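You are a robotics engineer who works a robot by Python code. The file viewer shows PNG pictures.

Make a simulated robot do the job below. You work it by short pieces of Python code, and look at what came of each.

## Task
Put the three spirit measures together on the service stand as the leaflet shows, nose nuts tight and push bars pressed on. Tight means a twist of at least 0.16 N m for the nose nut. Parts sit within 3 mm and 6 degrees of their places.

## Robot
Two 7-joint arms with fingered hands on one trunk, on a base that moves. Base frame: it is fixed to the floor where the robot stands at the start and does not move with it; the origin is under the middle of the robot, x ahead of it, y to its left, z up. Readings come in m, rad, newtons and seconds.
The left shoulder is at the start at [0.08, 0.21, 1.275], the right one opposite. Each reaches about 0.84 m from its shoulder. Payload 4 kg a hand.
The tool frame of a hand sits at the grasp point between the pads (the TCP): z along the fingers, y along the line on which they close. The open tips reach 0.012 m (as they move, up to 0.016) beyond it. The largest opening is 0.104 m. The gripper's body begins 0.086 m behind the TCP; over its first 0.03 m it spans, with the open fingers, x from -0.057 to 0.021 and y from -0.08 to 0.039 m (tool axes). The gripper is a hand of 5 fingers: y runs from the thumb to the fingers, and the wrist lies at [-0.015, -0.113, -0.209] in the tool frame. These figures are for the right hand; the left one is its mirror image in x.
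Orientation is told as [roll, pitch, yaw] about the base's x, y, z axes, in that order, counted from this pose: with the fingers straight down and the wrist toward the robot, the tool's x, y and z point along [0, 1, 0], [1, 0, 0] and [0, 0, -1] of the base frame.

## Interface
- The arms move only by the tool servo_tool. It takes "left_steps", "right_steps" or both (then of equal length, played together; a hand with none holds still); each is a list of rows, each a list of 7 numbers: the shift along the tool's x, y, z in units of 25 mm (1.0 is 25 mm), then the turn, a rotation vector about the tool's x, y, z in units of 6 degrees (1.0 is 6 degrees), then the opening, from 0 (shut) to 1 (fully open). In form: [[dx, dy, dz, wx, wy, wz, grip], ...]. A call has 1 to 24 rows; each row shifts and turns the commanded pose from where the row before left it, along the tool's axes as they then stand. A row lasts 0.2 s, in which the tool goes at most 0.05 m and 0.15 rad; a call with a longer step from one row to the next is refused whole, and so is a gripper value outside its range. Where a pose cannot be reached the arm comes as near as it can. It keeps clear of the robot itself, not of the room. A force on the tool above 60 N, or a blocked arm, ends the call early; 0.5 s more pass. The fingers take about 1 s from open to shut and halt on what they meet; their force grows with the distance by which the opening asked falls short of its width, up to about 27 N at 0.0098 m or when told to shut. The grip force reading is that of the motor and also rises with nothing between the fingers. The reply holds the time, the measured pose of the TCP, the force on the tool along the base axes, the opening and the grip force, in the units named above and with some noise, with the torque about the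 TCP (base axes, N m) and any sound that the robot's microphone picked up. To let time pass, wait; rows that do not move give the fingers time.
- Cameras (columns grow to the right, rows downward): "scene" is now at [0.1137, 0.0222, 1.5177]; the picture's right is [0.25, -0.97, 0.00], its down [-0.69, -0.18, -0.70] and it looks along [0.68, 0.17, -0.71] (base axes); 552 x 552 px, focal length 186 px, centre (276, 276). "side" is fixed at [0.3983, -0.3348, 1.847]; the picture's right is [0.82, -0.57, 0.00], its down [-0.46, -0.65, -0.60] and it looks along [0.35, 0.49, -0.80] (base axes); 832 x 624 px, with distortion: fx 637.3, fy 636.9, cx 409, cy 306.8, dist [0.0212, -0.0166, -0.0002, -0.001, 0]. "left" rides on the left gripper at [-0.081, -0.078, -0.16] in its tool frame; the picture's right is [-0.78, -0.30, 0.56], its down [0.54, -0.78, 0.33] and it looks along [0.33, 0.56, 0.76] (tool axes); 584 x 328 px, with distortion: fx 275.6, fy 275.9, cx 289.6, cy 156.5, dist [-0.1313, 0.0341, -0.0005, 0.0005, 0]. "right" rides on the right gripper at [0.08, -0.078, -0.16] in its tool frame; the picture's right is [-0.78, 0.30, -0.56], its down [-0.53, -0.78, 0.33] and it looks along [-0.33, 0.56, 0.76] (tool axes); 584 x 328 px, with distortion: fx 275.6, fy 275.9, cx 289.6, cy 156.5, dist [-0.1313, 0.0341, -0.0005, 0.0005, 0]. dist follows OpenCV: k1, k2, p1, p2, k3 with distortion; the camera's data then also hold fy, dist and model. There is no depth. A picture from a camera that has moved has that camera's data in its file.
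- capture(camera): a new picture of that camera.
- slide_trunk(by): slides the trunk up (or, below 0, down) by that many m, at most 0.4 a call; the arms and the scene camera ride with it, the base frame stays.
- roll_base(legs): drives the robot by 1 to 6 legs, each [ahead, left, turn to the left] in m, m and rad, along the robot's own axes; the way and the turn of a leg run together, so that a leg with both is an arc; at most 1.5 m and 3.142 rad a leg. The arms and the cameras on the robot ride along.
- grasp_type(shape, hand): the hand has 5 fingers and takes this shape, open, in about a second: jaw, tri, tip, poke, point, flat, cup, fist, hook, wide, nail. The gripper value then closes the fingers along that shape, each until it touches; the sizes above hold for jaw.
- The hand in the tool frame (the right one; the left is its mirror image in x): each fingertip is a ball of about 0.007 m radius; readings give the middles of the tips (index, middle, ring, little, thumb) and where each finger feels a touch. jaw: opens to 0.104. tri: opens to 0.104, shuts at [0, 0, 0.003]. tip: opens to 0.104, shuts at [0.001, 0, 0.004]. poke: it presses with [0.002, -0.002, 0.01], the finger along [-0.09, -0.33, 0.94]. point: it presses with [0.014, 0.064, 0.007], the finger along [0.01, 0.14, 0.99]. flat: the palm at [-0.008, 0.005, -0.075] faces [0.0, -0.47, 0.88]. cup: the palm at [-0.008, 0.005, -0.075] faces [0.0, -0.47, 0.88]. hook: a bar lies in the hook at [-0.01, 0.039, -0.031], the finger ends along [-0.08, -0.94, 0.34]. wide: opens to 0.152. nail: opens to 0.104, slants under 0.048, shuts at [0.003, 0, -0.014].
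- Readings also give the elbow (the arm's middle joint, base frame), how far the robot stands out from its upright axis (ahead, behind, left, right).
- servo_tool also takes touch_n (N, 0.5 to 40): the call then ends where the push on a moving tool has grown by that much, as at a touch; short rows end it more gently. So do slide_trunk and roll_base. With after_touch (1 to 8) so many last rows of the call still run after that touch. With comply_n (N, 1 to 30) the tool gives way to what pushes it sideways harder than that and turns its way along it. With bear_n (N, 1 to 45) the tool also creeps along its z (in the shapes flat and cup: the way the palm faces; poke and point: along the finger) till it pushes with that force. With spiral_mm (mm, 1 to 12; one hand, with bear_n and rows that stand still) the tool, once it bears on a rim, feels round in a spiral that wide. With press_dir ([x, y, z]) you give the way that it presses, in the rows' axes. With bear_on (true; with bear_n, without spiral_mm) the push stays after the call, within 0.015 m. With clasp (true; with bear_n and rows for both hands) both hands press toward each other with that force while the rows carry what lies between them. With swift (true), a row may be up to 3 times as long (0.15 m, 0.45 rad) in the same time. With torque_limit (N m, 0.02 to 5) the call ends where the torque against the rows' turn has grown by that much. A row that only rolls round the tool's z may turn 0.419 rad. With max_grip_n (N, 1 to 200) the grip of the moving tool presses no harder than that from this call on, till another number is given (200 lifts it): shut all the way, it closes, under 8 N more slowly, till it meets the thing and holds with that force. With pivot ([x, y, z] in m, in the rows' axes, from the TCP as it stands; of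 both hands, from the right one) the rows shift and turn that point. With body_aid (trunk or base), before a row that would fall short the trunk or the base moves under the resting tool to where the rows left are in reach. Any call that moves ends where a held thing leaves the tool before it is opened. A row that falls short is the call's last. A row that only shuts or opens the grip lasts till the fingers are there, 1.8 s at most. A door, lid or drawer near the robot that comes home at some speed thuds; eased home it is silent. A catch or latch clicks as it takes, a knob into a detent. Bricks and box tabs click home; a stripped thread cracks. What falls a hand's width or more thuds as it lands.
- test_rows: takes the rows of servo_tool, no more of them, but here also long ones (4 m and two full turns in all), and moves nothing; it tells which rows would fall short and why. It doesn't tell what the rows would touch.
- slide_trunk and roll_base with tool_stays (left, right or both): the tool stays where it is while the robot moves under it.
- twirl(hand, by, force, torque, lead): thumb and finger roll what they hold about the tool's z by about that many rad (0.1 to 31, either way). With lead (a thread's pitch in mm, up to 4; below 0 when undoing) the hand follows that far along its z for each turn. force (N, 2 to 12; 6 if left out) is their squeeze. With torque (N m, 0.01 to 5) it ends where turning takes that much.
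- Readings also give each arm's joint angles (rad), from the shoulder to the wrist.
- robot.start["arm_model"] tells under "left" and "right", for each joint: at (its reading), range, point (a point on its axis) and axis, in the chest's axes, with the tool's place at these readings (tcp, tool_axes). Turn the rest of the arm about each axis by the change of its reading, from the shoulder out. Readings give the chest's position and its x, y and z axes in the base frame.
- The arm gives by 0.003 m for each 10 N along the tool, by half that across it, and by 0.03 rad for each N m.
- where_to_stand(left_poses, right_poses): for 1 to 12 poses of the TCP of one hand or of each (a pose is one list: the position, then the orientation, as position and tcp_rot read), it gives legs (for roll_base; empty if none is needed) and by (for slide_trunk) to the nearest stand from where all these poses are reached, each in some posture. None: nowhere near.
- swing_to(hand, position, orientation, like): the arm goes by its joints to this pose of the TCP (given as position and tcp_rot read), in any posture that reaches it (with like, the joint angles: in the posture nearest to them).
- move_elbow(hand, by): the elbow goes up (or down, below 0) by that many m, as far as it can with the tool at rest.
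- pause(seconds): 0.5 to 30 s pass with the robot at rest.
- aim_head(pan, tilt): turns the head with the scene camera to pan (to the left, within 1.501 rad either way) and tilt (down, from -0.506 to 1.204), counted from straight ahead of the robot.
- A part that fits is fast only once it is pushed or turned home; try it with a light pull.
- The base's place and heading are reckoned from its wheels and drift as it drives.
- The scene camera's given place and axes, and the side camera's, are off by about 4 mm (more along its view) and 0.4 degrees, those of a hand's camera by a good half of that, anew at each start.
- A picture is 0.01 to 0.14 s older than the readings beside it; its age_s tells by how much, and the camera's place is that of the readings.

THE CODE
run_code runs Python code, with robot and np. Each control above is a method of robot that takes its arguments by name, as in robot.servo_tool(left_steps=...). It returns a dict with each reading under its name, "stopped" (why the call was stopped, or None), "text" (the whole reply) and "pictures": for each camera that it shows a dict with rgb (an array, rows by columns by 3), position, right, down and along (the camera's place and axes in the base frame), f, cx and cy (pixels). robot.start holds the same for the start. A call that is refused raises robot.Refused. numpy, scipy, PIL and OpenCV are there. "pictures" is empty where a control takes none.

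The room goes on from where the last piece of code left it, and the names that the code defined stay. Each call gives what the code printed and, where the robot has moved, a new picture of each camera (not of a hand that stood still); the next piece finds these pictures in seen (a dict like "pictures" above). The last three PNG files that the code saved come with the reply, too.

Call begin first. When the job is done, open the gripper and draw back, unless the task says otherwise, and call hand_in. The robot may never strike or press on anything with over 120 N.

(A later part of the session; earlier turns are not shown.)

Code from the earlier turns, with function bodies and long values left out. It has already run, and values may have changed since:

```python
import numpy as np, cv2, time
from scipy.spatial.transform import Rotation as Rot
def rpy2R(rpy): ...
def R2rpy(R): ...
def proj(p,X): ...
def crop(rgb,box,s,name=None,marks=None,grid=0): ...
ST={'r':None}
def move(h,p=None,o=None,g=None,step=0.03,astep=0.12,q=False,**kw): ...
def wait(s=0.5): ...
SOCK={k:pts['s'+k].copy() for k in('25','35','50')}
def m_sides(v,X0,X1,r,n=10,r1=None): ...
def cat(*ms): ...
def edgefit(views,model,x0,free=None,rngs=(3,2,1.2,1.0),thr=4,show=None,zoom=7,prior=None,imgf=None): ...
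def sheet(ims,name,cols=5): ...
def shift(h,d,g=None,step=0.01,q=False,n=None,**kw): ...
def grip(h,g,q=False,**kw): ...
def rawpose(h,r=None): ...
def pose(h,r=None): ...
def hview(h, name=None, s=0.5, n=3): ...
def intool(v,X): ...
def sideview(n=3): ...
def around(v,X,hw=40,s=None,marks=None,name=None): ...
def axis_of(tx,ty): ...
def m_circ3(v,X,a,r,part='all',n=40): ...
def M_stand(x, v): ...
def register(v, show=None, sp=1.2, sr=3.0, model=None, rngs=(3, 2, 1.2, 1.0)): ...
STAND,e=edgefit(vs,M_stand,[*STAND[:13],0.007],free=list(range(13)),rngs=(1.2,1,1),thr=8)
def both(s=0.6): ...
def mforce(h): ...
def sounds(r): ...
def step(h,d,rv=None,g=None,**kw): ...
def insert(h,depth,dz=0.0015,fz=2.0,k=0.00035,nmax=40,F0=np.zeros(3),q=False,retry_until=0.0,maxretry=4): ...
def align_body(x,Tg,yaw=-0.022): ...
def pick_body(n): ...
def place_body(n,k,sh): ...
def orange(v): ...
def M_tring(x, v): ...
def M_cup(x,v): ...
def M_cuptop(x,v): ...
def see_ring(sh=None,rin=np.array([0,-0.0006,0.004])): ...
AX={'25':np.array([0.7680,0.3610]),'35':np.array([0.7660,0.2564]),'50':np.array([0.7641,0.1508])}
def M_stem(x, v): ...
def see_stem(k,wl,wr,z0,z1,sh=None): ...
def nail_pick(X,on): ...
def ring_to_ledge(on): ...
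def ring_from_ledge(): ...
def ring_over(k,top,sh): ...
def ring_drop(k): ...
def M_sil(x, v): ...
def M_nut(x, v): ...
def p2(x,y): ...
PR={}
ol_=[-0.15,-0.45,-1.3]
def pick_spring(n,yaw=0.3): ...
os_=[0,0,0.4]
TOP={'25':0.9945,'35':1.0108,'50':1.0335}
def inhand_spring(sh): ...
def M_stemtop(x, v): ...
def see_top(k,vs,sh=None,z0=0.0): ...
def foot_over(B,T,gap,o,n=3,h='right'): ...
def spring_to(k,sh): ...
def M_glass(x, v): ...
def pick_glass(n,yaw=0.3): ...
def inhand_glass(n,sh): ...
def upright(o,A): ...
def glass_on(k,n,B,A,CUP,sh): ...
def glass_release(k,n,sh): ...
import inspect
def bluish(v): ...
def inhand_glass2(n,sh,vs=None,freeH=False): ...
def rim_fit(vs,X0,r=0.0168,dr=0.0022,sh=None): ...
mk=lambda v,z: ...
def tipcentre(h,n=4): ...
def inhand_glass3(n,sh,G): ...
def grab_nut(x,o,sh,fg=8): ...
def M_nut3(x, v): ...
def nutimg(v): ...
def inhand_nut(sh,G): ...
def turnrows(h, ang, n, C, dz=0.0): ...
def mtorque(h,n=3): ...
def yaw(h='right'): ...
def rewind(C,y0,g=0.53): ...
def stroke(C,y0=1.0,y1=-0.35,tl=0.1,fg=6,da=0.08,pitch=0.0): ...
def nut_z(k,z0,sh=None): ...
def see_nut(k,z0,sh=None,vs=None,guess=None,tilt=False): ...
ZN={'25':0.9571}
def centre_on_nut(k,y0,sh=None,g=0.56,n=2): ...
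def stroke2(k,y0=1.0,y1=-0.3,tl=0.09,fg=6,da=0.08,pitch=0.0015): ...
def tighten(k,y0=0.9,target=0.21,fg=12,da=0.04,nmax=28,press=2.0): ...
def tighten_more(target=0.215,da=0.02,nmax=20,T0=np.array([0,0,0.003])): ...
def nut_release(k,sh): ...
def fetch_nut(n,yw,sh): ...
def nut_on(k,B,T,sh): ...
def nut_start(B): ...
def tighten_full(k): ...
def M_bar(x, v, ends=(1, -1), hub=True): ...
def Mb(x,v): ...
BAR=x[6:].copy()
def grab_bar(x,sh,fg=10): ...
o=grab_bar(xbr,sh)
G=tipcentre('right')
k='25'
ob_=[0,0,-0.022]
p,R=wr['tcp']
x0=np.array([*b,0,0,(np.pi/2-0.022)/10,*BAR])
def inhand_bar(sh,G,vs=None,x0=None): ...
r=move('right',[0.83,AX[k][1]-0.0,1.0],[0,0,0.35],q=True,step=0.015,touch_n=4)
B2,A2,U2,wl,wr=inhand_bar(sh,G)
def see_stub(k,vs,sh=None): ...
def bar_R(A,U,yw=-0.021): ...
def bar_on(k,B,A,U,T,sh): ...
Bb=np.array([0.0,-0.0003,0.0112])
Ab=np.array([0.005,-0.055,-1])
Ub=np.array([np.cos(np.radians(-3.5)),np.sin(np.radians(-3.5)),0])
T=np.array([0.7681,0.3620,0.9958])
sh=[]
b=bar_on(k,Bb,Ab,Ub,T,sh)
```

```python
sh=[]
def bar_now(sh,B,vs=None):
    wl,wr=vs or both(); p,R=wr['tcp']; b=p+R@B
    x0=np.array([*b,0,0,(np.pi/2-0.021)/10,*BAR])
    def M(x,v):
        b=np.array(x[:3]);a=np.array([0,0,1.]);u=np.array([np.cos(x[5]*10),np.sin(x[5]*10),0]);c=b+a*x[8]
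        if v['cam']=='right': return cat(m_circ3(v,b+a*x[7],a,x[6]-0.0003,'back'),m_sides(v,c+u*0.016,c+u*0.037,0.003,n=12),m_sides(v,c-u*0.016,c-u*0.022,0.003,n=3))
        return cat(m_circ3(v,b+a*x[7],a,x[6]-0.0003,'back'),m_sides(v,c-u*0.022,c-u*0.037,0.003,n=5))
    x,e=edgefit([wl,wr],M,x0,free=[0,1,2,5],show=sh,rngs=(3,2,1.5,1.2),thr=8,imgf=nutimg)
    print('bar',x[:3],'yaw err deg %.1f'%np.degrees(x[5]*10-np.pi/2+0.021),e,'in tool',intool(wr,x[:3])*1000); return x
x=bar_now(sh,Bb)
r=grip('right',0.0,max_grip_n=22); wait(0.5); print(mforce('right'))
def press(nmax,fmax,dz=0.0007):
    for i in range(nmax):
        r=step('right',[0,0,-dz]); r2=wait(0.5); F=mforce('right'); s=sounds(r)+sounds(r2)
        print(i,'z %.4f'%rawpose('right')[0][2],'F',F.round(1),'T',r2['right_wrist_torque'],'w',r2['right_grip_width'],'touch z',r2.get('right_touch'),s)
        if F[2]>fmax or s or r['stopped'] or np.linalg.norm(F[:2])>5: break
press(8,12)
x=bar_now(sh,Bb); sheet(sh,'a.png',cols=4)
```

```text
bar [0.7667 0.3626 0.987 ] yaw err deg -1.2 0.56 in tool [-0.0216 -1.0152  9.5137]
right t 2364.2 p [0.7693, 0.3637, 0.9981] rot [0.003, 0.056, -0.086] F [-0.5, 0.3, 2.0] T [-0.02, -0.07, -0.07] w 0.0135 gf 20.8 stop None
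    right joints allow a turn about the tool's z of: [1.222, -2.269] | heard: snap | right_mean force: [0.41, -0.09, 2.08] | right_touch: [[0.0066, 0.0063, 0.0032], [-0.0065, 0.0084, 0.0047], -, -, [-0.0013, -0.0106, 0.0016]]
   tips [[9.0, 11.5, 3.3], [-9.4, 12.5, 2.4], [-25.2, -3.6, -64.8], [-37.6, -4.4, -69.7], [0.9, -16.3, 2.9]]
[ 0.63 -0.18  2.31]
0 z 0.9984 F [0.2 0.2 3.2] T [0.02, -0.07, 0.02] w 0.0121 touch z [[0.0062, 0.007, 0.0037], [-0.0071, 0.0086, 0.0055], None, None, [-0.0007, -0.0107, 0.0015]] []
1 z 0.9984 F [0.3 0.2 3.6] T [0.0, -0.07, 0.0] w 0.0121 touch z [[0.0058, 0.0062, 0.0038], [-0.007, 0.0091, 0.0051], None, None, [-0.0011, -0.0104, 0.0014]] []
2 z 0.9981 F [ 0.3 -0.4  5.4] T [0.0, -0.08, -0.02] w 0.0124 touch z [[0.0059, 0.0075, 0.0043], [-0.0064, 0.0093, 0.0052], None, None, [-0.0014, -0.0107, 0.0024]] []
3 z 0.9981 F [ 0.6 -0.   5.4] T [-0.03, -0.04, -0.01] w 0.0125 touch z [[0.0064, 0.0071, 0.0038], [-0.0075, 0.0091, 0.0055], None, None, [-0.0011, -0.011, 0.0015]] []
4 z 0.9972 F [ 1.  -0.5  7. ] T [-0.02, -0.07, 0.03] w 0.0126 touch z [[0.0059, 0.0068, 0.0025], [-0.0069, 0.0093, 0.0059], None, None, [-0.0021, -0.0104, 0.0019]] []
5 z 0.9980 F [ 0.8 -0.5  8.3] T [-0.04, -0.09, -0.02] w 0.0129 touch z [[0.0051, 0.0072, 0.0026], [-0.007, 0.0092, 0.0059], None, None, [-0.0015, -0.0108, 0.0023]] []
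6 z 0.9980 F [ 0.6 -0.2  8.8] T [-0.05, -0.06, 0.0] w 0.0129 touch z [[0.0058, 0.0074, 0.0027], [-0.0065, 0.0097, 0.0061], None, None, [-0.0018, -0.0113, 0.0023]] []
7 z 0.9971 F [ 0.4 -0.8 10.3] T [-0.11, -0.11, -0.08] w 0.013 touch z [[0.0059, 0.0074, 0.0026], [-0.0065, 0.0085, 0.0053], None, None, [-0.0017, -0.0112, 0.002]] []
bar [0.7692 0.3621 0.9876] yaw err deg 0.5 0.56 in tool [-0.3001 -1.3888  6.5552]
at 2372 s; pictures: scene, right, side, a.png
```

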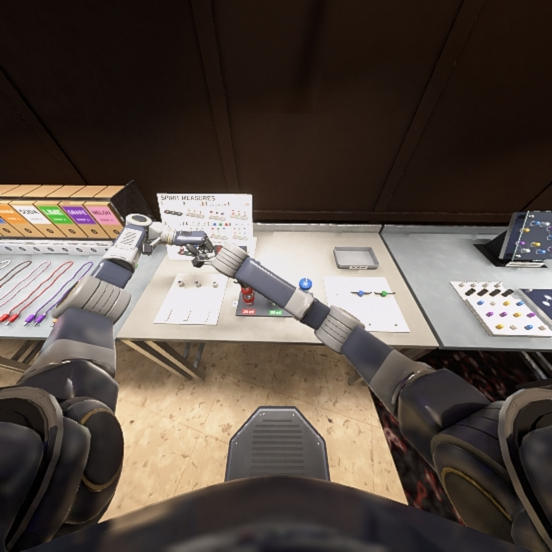

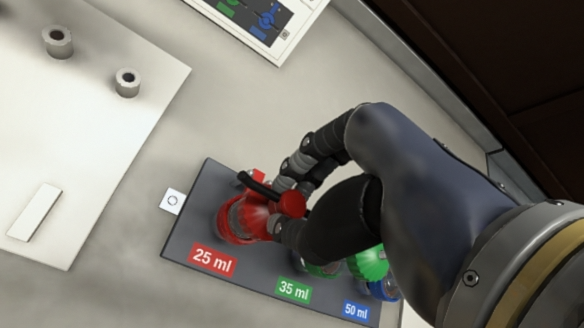

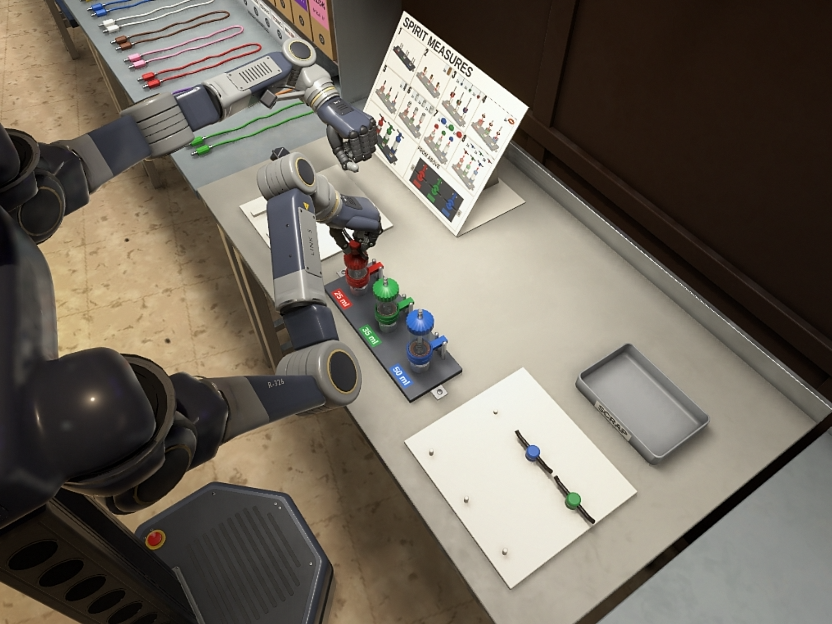

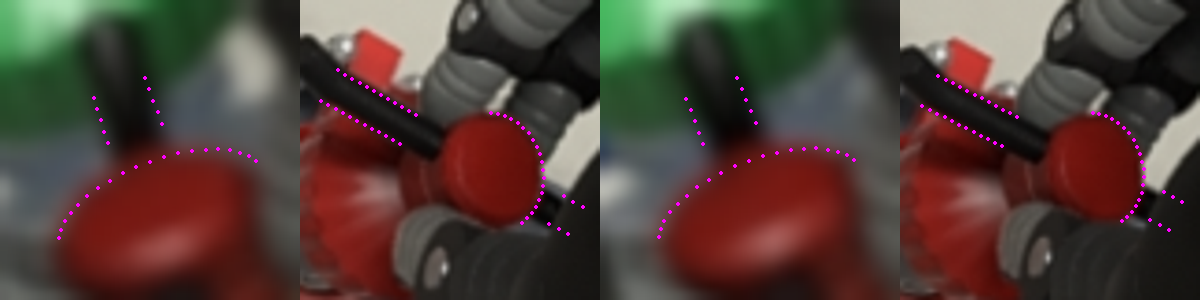

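```python
def pull_test(nmax=14):
    cnt=0; z=[]
    for i in range(nmax):
        r=step('right',[0,0,0.0007]); F,Tq=mtorque('right',2); print('up',i,'z %.4f'%rawpose('right')[0][2],F.round(2))
        if F[2]<-0.7: cnt+=1
        if cnt>=3 or F[2]<-3: break
    for i in range(10):
        r=step('right',[0,0,-0.0006]); F,Tq=mtorque('right',1); print('dn',i,'z %.4f'%rawpose('right')[0][2],F.round(2))
        if F[2]>1.0: break
pull_test()
```

```text
up 0 z 0.9972 [ 0.1  -0.7   9.01]
up 1 z 0.9974 [ 0.35 -0.65  7.86]
up 2 z 0.9974 [ 0.67 -0.78  7.34]
up 3 z 0.9979 [ 1.06 -0.52  5.95]
up 4 z 0.9979 [ 0.48 -0.67  4.14]
up 5 z 0.9979 [ 0.53 -0.91  4.08]
up 6 z 0.9982 [ 1.05 -0.68  2.34]
up 7 z 0.9981 [ 0.64 -0.57  2.12]
up 8 z 0.9974 [ 0.46 -0.49  0.37]
up 9 z 0.9973 [ 0.52  0.1  -0.1 ]
up 10 z 0.9986 [ 0.48 -0.   -1.34]
up 11 z 0.9997 [ 0.8  -0.74 -1.34]
up 12 z 1.0004 [ 0.51 -0.56 -1.43]
dn 0 z 1.0004 [ 0.51 -0.5  -0.52]
dn 1 z 1.0002 [ 0.55 -0.87 -1.12]
dn 2 z 0.9972 [ 0.7  -0.07 -1.32]
dn 3 z 0.9971 [ 0.92 -0.29 -0.82]
dn 4 z 0.9981 [ 0.95 -0.24 -0.16]
dn 5 z 0.9981 [ 0.33 -0.39  0.96]
dn 6 z 0.9980 [ 0.73 -0.24  2.01]
at 2398 s; pictures: scene, side
```

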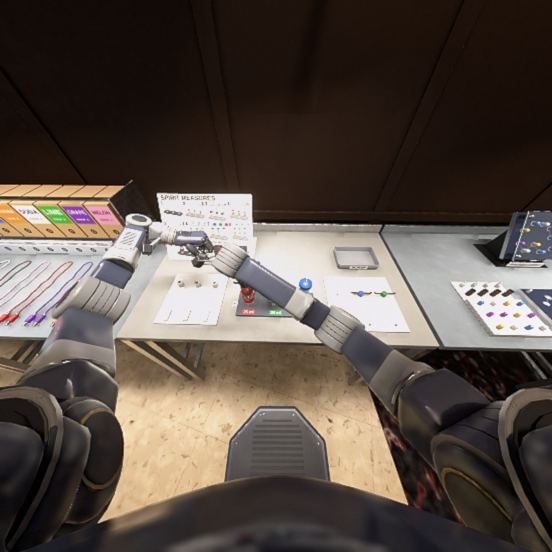

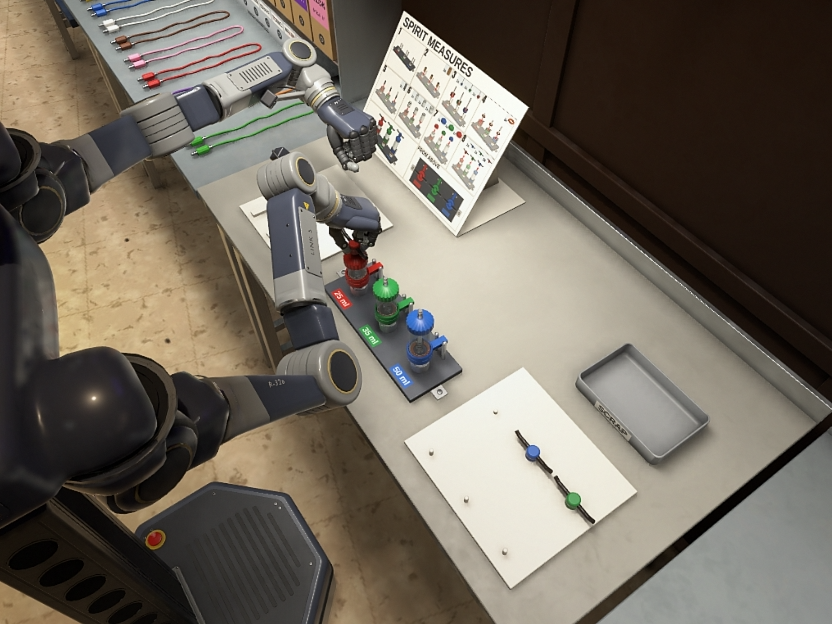

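```python
def bar_release(k,sh):
    step('right',[0,0,0.0005]); r=grip('right',0.36,q=True,max_grip_n=10); print(sounds(r)); wait(0.5)
    r=shift('right',[0,0,0.045],step=0.006,touch_n=3,q=True); assert not r['stopped']
    p=pose('right')[0]; move('right',p+[0.02,0,0],os_,q=True)
    return see_all(k,sh)
def see_all(k,sh,vs=None):
    wl,wr=vs or both()
    x0=np.array([AX[k][0],AX[k][1]+0.001,TOP[k]-0.0095,0,0,(np.pi/2-0.021)/10,*BAR])
    def M(x,v):
        b=np.array(x[:3]);a=np.array([0,0,1.]);u=np.array([np.cos(x[5]*10),np.sin(x[5]*10),0]);c=b+a*x[8]
        return cat(m_circ3(v,b+a*x[7],a,x[6]-0.0003,'back'),m_sides(v,c+u*0.018,c+u*0.037,0.003,n=10),m_sides(v,c-u*0.018,c-u*0.037,0.003,n=10))
    x,e=edgefit([wl,wr],M,x0,free=[0,1,2,5],show=sh,rngs=(4,3,2,1.5,1.2),thr=8,imgf=nutimg)
    print('bar',x[:3],'yaw err deg %.1f'%np.degrees(x[5]*10-np.pi/2+0.021),e)
    xn,en,_,_=see_nut(k,ZN[k],sh,vs=(wl,wr)); print('nut',xn[:3],en)
    C,e=edgefit([wl,wr],M_cuptop,[*AX[k],0.9255],rngs=(2,1.2,1),show=sh); print('cup',C,e,'socket',SOCK[k])
    return wl,wr
sh=[]; wl,wr=bar_release(k,sh); sheet(sh,'b.png',cols=6)
sheet([around(v,T-[0,0,0.03],80,s=4) for v in(wl,wr)]+[around(sideview(),T-[0,0,0.03],32,s=10)],'a.png')
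```

```text
[]
bar [0.7668 0.3605 0.9885] yaw err deg -0.7 0.44
nut [0.7673 0.3607 0.9568] 0.4
cup [0.7671 0.3612 0.9264] 0.31 socket [0.7683 0.3612 0.891 ]
at 2404 s; pictures: scene, right, side, b.png, a.png
```

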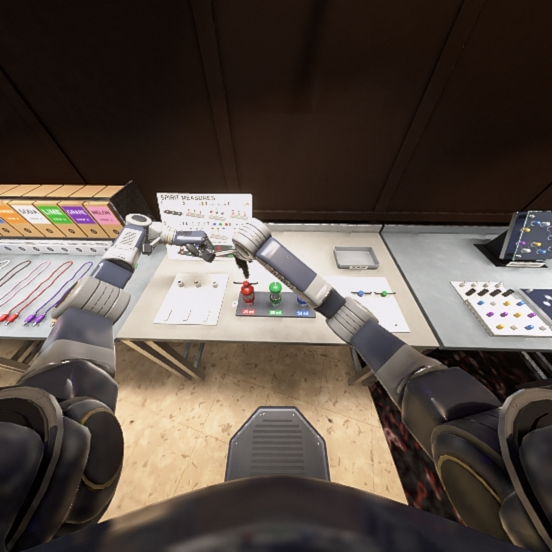

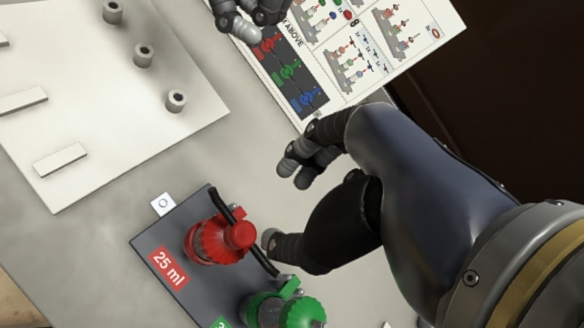

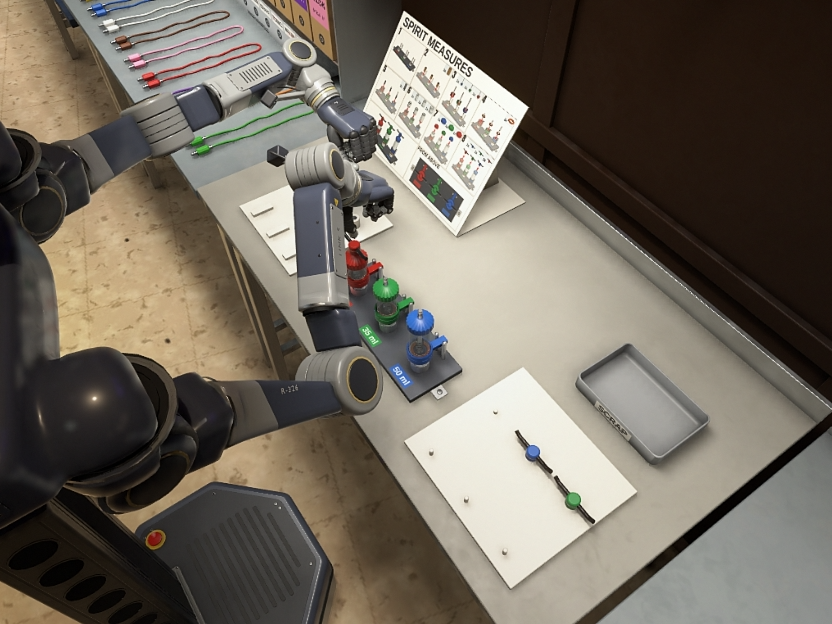

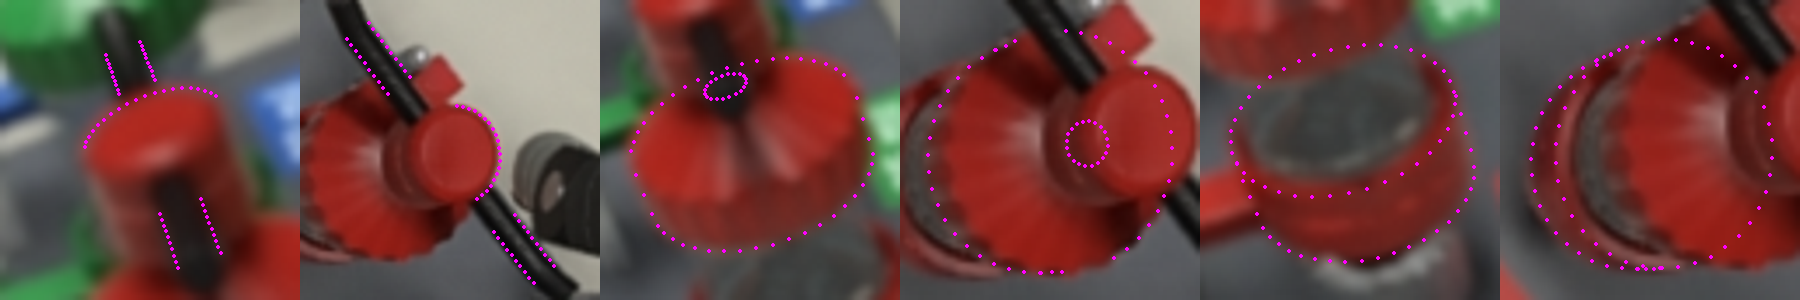

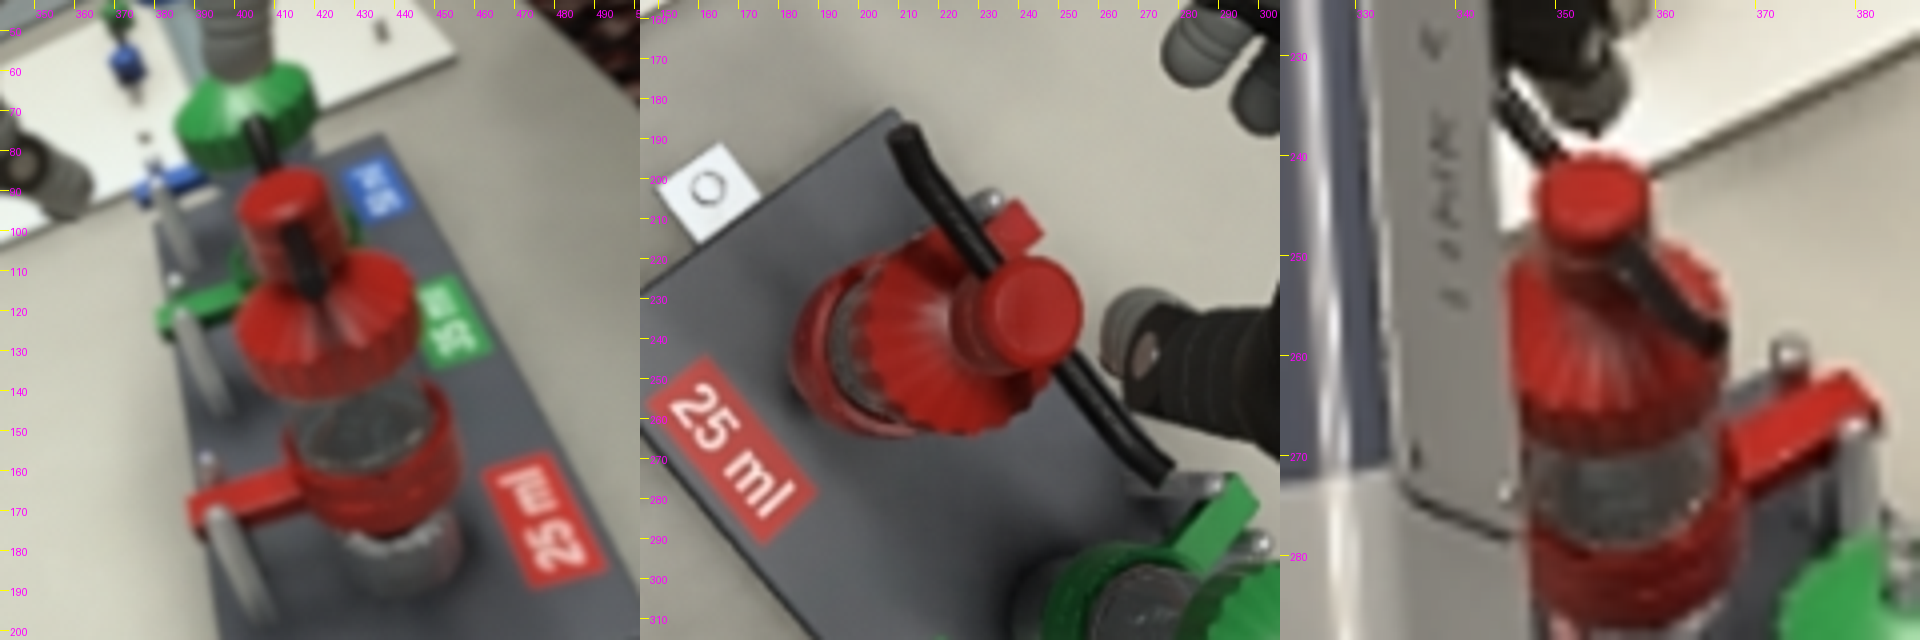

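```python
def top_press(k,C,fmax=20):
    ztop=TOP[k]+0.011
    move('right',[C[0],C[1],ztop+0.03],ob_,g=0.0,q=True,max_grip_n=15); wait(1.0)
    tp=np.array(ST['r']['right_fingertips'])[[0,1,4]]; print((tp*1000).round(1).tolist()); c=tp.mean(0); c[2]=0
    R=rpy2R(ob_); w=register(hview('right')); d=np.r_[C[:2],0]-(w['tcp'][0]+R@c); d[2]=0; print('off',d*1000); shift('right',d,q=True)
    a=register(hview('left'))
    r=shift('right',[0,0,-0.014],step=0.003,touch_n=3,q=True); print(r['stopped'])
    for i in range(30):
        wait(0.5); F=mforce('right'); print(i,'z %.4f'%rawpose('right')[0][2],F.round(1))
        if F[2]>fmax or np.linalg.norm(F[:2])>4: break
        r=step('right',[0,0,-0.001])
    b=register(hview('left'))
    shift('right',[0,0,0.015],step=0.002,q=True); shift('right',[0,0,0.03],step=0.01,q=True)
    c=register(hview('left'))
    return [around(v,np.r_[C[:2],TOP[k]-0.01],35,s=8) for v in(a,b,c)]
sheet(top_press(k,[0.7671,0.3608]),'a.png')
```

```text
[[8.9, 3.6, 3.2], [-8.9, 1.5, 3.1], [0.6, -2.6, 1.3]]
off [-0.5124  0.7568  0.    ]
None
0 z 1.0200 [ 0.3  0.1 -0. ]
1 z 1.0198 [0.2 0.2 0.2]
2 z 1.0186 [-0.  -0.1  0.2]
3 z 1.0180 [-0.1  0.1  0.5]
4 z 1.0178 [-0.2  0.3  3.8]
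5 z 1.0186 [-0.3 -0.   5. ]
6 z 1.0181 [-0.1  0.5  6.2]
7 z 1.0167 [-0.2  0.1  8.2]
8 z 1.0166 [-0.2  0.3  8.7]
9 z 1.0165 [ 0.  -0.  10.4]
10 z 1.0171 [-0.8 -0.4 11.9]
11 z 1.0170 [-0.6  0.1 13. ]
12 z 1.0169 [-0.8  0.3 15.4]
13 z 1.0169 [-0.7 -0.  14.9]
14 z 1.0169 [-0.6 -0.  16.8]
15 z 1.0169 [-0.6  0.2 18.2]
16 z 1.0168 [-0.7  0.3 20. ]
at 2430 s; pictures: scene, right, side, a.png
```

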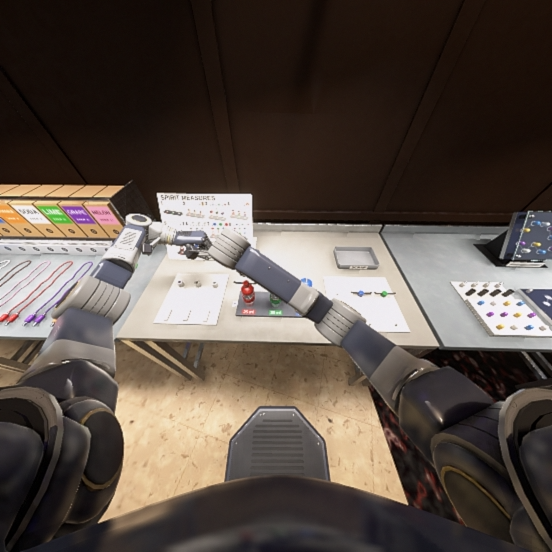

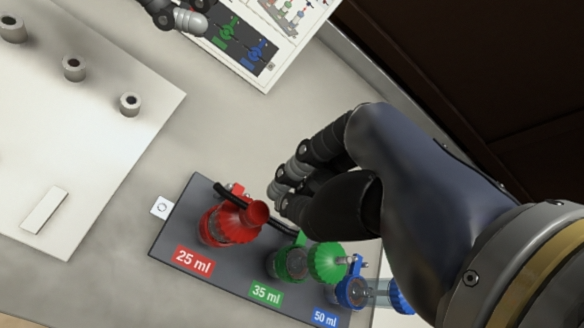

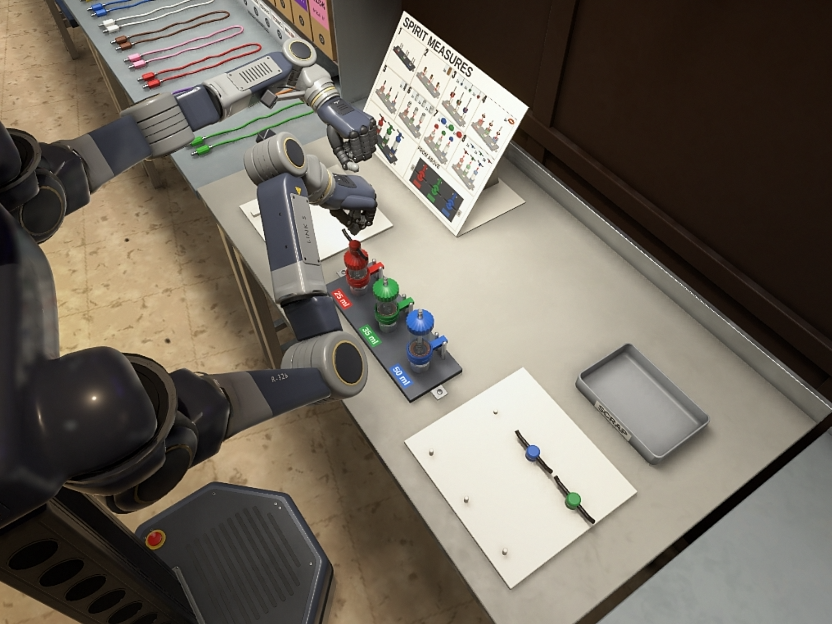

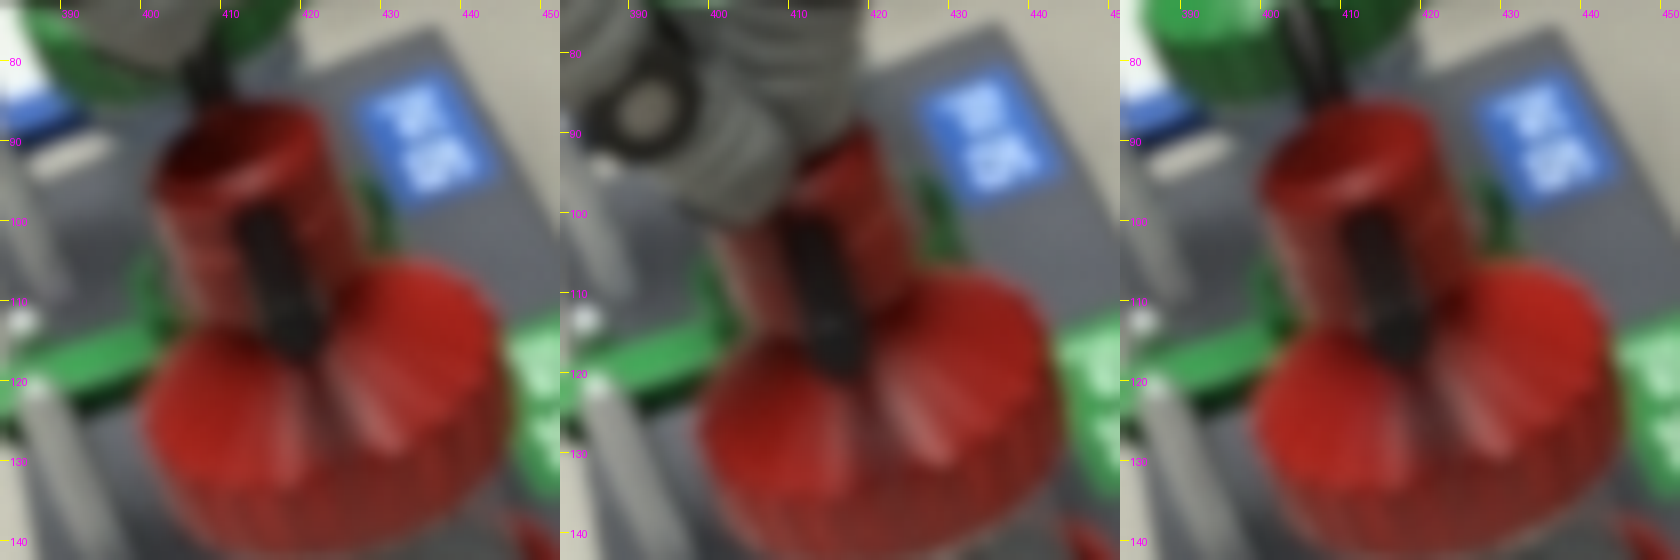

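```python
r=move('right',[0.78,0.361,1.085],ob_,g=0.33,q=True,step=0.012); assert not r['stopped']
r=move('right',[0.82,0.0,1.085],ob_,q=True,step=0.025); assert not r['stopped']
r=move('left',[0.865,0.49,1.06],ol_,q=True,step=0.02)
r=move('left',[0.87,0.39,1.05],ol_,q=True,step=0.02); print(r['stopped'])
xg=PR['bgf']
r=move('right',[xg[0],xg[1],0.99],ob_,q=True,step=0.02); assert not r['stopped']
sh=[]; o=grab_bar(xg,sh); G=tipcentre('right'); sheet(sh,'b.png')
k='35'
r=move('right',[0.82,-0.18,1.0],o,q=True,step=0.02); assert not r['stopped']
r=move('right',[0.84,-0.02,1.075],ob_,q=True,step=0.02); assert not r['stopped']
r=move('right',[0.845,AX[k][1]-0.02,1.075],ob_,q=True,step=0.02); assert not r['stopped']
r=move('right',[0.845,AX[k][1]-0.02,1.018],ob_,q=True,step=0.015,touch_n=4); assert not r['stopped']
sh=[]; B,A,U,wl,wr=inhand_bar(sh,G)
r=move('right',[0.84,AX[k][1]-0.0,1.018],[0,0,0.35],q=True,step=0.015,touch_n=4); assert not r['stopped']
B2,A2,U2,wl,wr=inhand_bar(sh,G)
Tt,Xn=see_stub(k,[wl,wr],sh)
sheet(sh,'a.png',cols=4)
```

```text
None
fine right 2 err mm [ 0.13 -0.12  0.02] mrad [1.2 1.2 0.8] raw [ 0.5 -0.5  0.1] F [-1.2, -0.1, 0.6]
[ 0.8109 -0.1896  0.8685  0.      0.      0.1549] 0.25 psi -0.0247595470554014
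in tool [0.8674 0.3479 7.7187] yaw 1.5538400164699104 0.35
0 raw [ 0.8125 -0.1905  0.8861] F [0.21 0.01 0.16] T [0.02, 0.02, 0.0] w 0.0335 [] 
1 raw [ 0.8114 -0.192   0.8845] F [ 0.04  0.07 -0.26] T [0.01, -0.04, 0.01] w 0.0335 [] 
2 raw [ 0.8129 -0.1891  0.8829] F [ 0.01  0.04 -0.03] T [-0.04, -0.02, -0.01] w 0.0335 [] 
3 raw [ 0.8117 -0.1909  0.8805] F [-0.02  0.14  0.1 ] T [-0.03, -0.04, 0.02] w 0.0335 [] 
right t 2453.3 p [0.8117, -0.1908, 0.8804] rot [0.005, -0.006, -0.028] F [0.1, 0.3, -0.3] T [0.01, 0.0, -0.02] w 0.0139 gf 7.7 stop None
    right joints allow a turn about the tool's z of: [2.269, -1.222] | right_mean force: [0.01, -0.07, 0.08] | right_touch: [[0.0065, 0.0082, 0.0045], [-0.0056, 0.0091, 0.0034], -, -, [-0.0012, -0.0109, 0.003]]
   tips [[10.0, 12.4, 4.0], [-9.5, 13.7, 4.0], [-25.1, -7.6, -60.1], [-36.7, -8.0, -65.8], [-1.0, -15.5, 2.4]]
[-0.03  0.21  0.01] 0.0126
[-0.06  0.01  0.14] 0.0129
[ 0.01 -0.1  -0.27] 0.0129
tips [[8.9, 12.1, 4.0], [-9.1, 13.0, 4.5], [-0.9, -16.6, 3.2]] centre [-0.8 -0.6 16. ]
hub bottom in tool [-0.4133 -0.4979 11.2319] axis [-0.0039 -0.0101 -0.9999] bar dir in tool deg -6.2 world yaw-90 deg 4.9 0.39 (array([ 5.9,  1.6, -1.7,  0.2, 32.3,  0.9]), 0.62) (array([-0.1,  0.4, -2.4, -3.5,  0.3,  0.6]), 0.27)
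hub bottom in tool [-2.4135  1.4939 14.1074] axis [ 0.0723 -0.0595 -0.9956] bar dir in tool deg -4.0 world yaw-90 deg 24.2 0.58 (array([ 5.7,  1.4, -1.6,  1. , 31.2,  0.9]), 0.62) (array([ 0. ,  0.2,  0.2, -0.6, -0.1,  1.7]), 0.22)
stem top [0.7644 0.2605 1.0183] 0.94 nut [0.7663 0.2577 0.9724] 0.44
at 2474 s; pictures: scene, right, left, side, b.png, a.png
```

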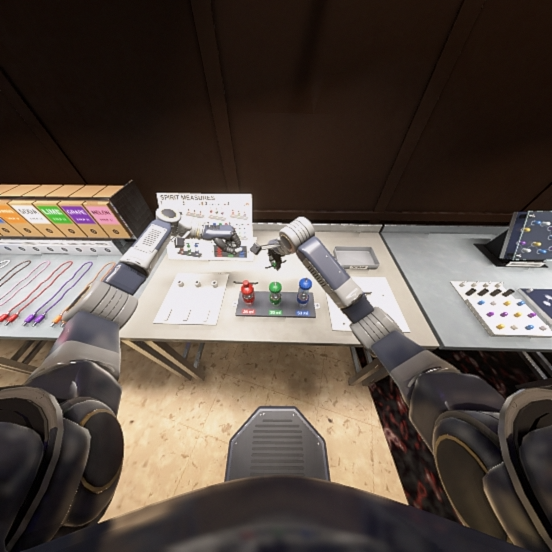

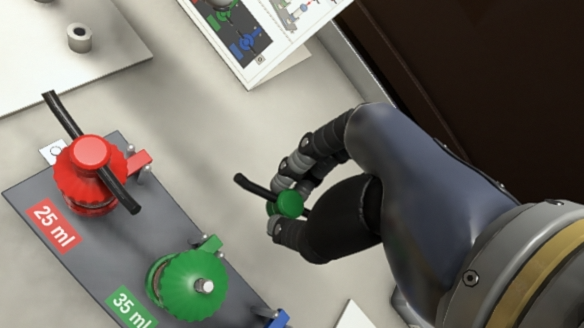

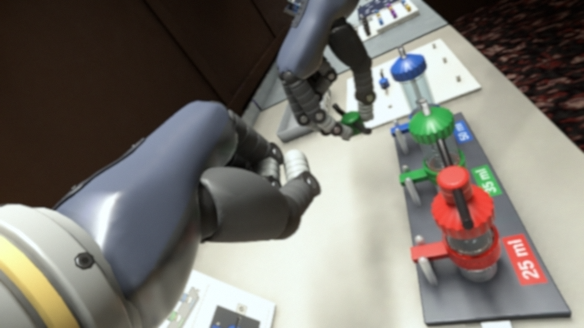

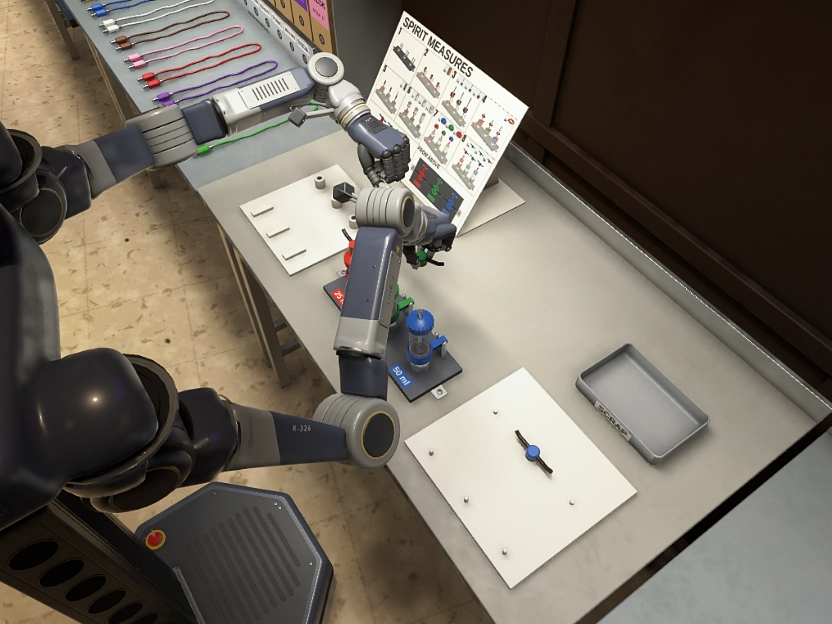

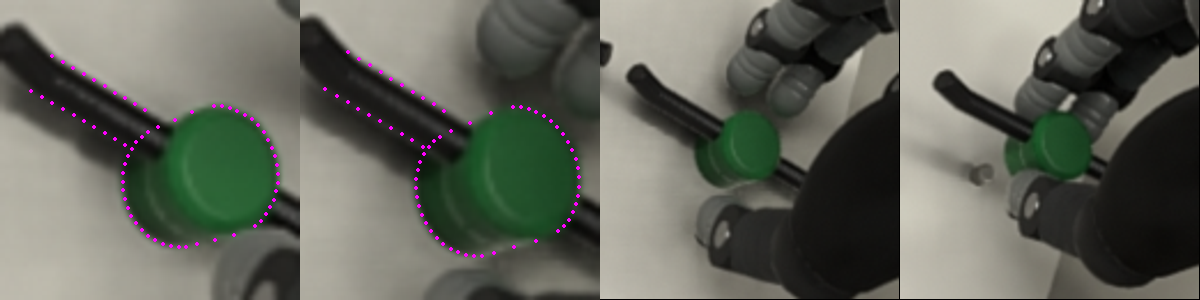

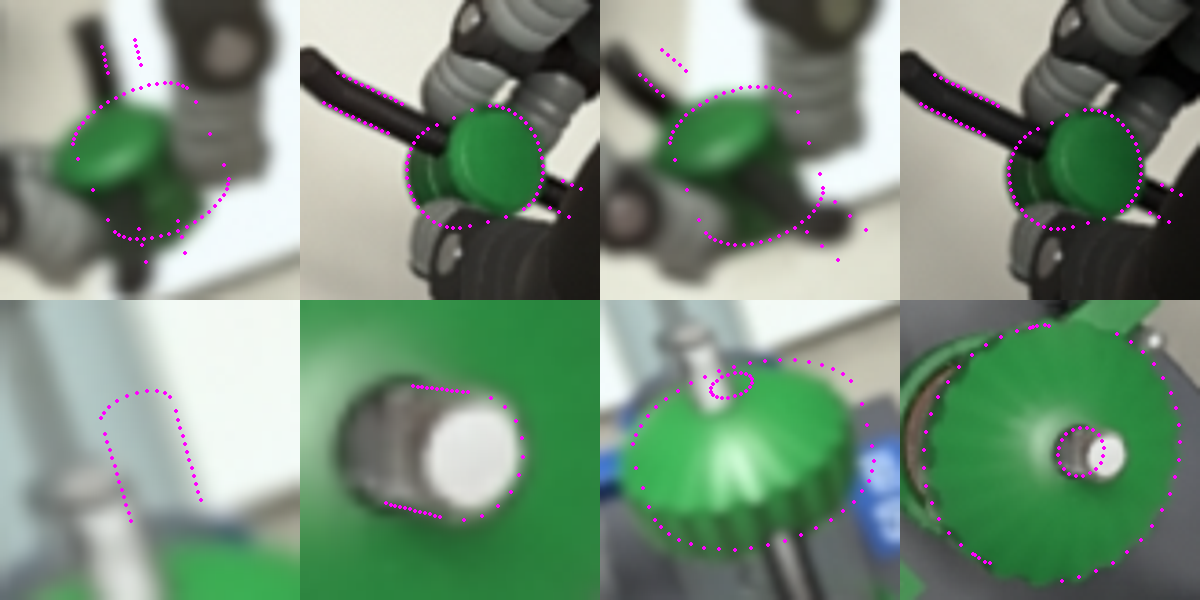

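```python
vl=hview('left'); 
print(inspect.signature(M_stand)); print(STAND)
def preshift(v,c):
    piv=v['tcp'][0]; Rr=Rot.from_rotvec(np.array(c[3:])/1000).as_matrix(); t=np.array(c[:3])/1000; w=dict(v)
    w['position']=Rr@(np.array(v['position'])-piv)+piv+t
    for kk in('right','down','along'): w[kk]=Rr@np.array(v[kk])
    w['tcp']=(piv+t,Rr@v['tcp'][1]); return w
w0=preshift(vl,[0,1.5,0.5,-3,0,0])
w1=register(w0,rngs=(1.5,1.2,1.0),sp=0.6,sr=1.5); print(w1['reg'])
w2=register(vl); print(w2['reg'])
sheet([crop(w,(370,90,584,328),4,marks=proj(w,M_stand(STAND,w)[0])) for w in(w0,w1)],'a.png')
```

```text
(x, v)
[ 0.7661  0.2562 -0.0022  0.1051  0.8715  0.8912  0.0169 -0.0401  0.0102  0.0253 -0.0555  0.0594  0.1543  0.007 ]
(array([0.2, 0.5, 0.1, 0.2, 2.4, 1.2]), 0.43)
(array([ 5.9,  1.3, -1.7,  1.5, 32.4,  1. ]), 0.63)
at 2474 s; pictures: scene, side, a.png
```

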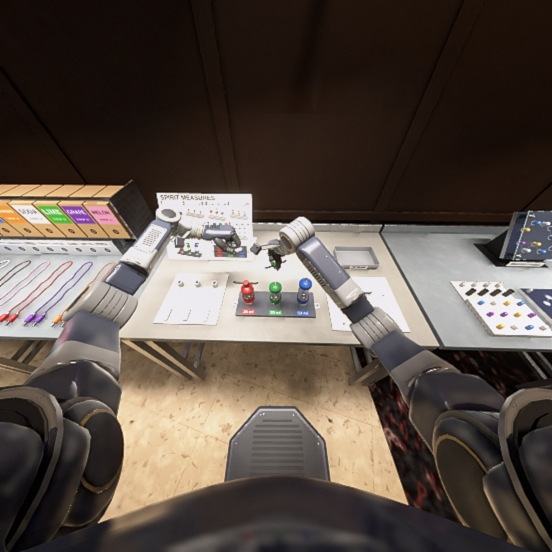

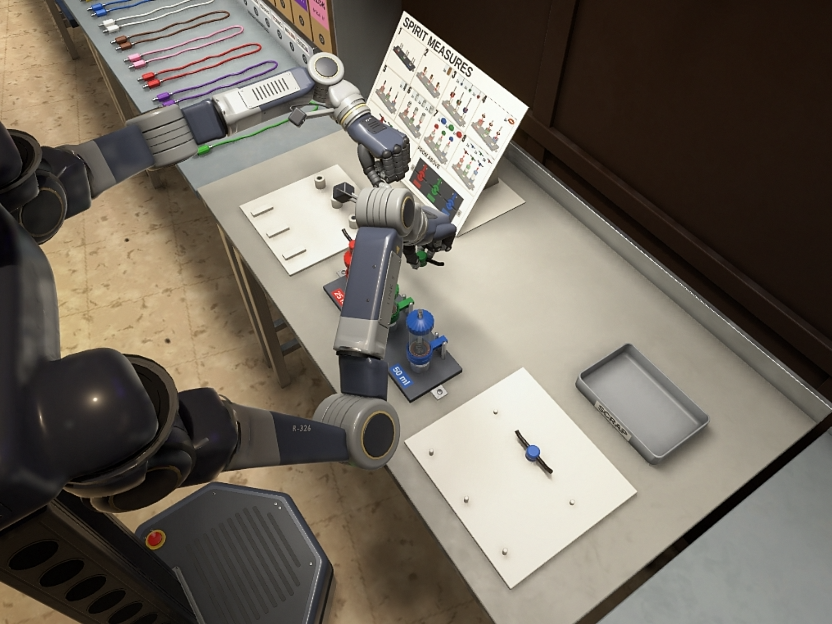

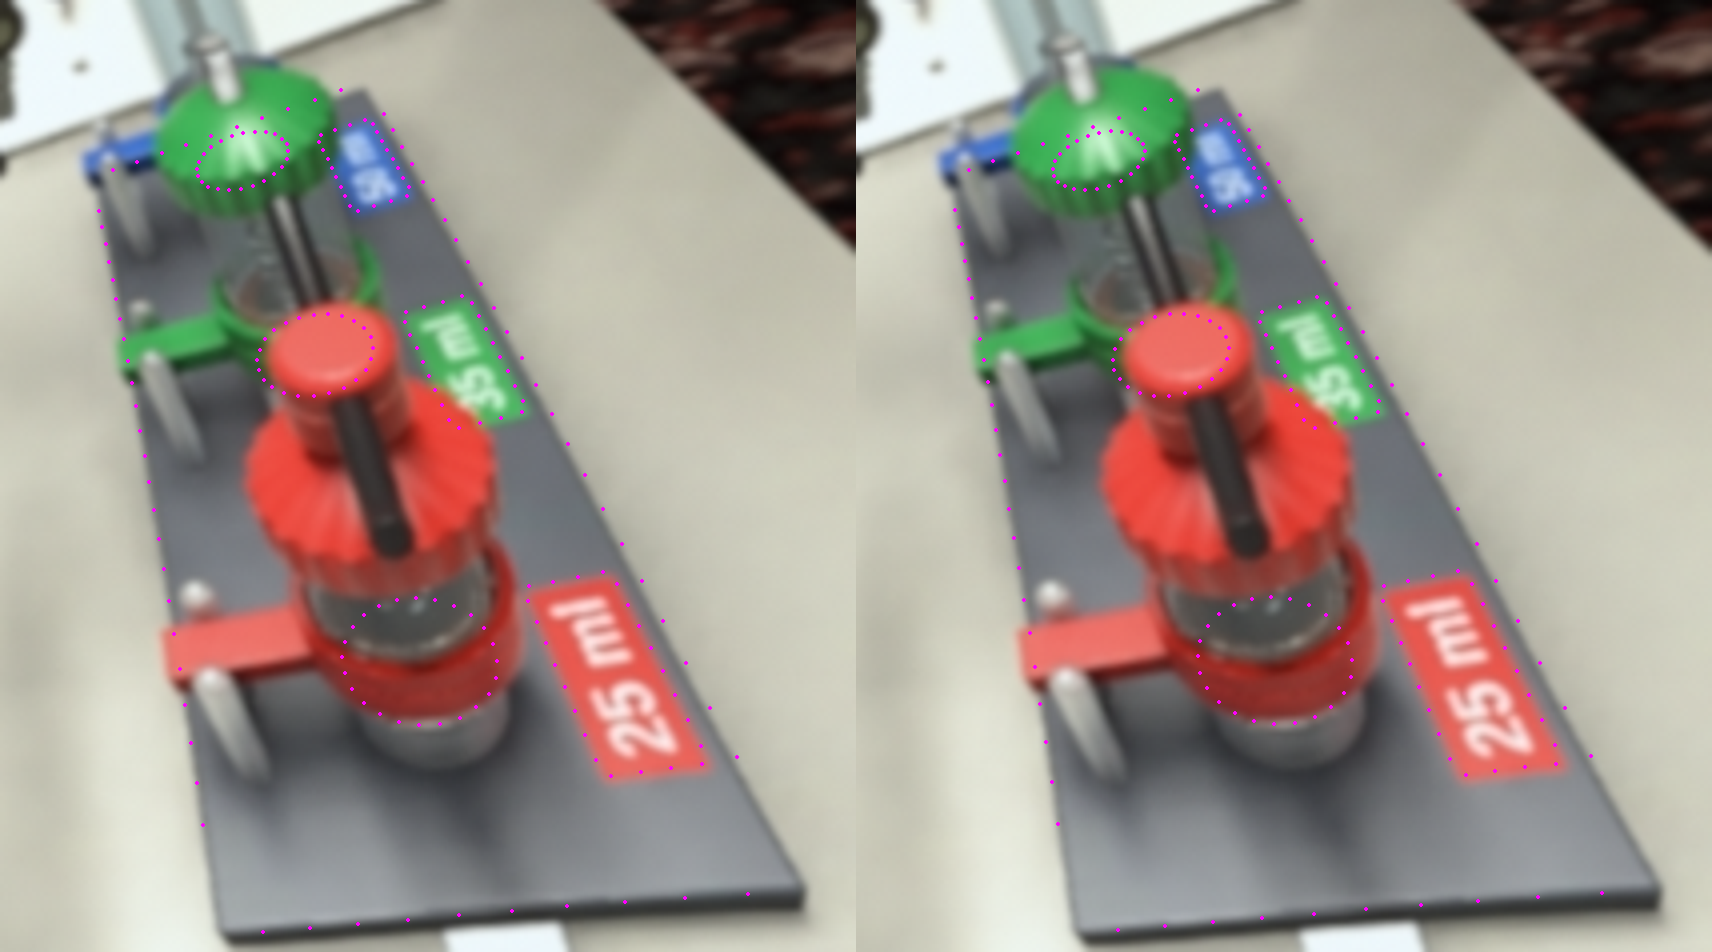

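```python
def M_plate(v):
    P,Tn=M_stand(STAND,v); m=P[:,2]<0.885; return P[m],Tn[m]
_register=register
def register(v,**kw):
    kw.setdefault('model',M_plate); return _register(v,**kw)
sh=[]; B2,A2,U2,wl,wr=inhand_bar(sh,G)
Tt,Xn=see_stub(k,[wl,wr],sh)
r=move('right',[0.845,AX[k][1]-0.02,1.018],ob_,q=True,step=0.015,touch_n=4); assert not r['stopped']
B,A,U,wl,wr=inhand_bar(sh,G)
sheet(sh,'a.png',cols=4)
```

```text
hub bottom in tool [-1.9295  1.5988 13.8485] axis [ 0.0023 -0.0314 -0.9995] bar dir in tool deg -6.9 world yaw-90 deg 27.2 0.51 (array([ 3.4,  1.6, -0. , -0.2, 19. ,  1. ]), 0.49) (array([ 0.1,  0. ,  0.3, -0.2,  0.5,  1.7]), 0.2)
stem top [0.7674 0.2571 1.007 ] 0.57 nut [0.7672 0.2573 0.9711] 0.49
hub bottom in tool [ 0.5936 -0.0307 11.0587] axis [-0.0602 -0.0021 -0.9982] bar dir in tool deg -8.9 world yaw-90 deg 7.5 0.42 (array([ 3.9,  1.7, -0.2, -0.4, 21.7,  1.2]), 0.54) (array([ 0. , -0.6, -0.6, -3.1,  0.3,  0.5]), 0.21)
at 2477 s; pictures: scene, right, side, a.png
```

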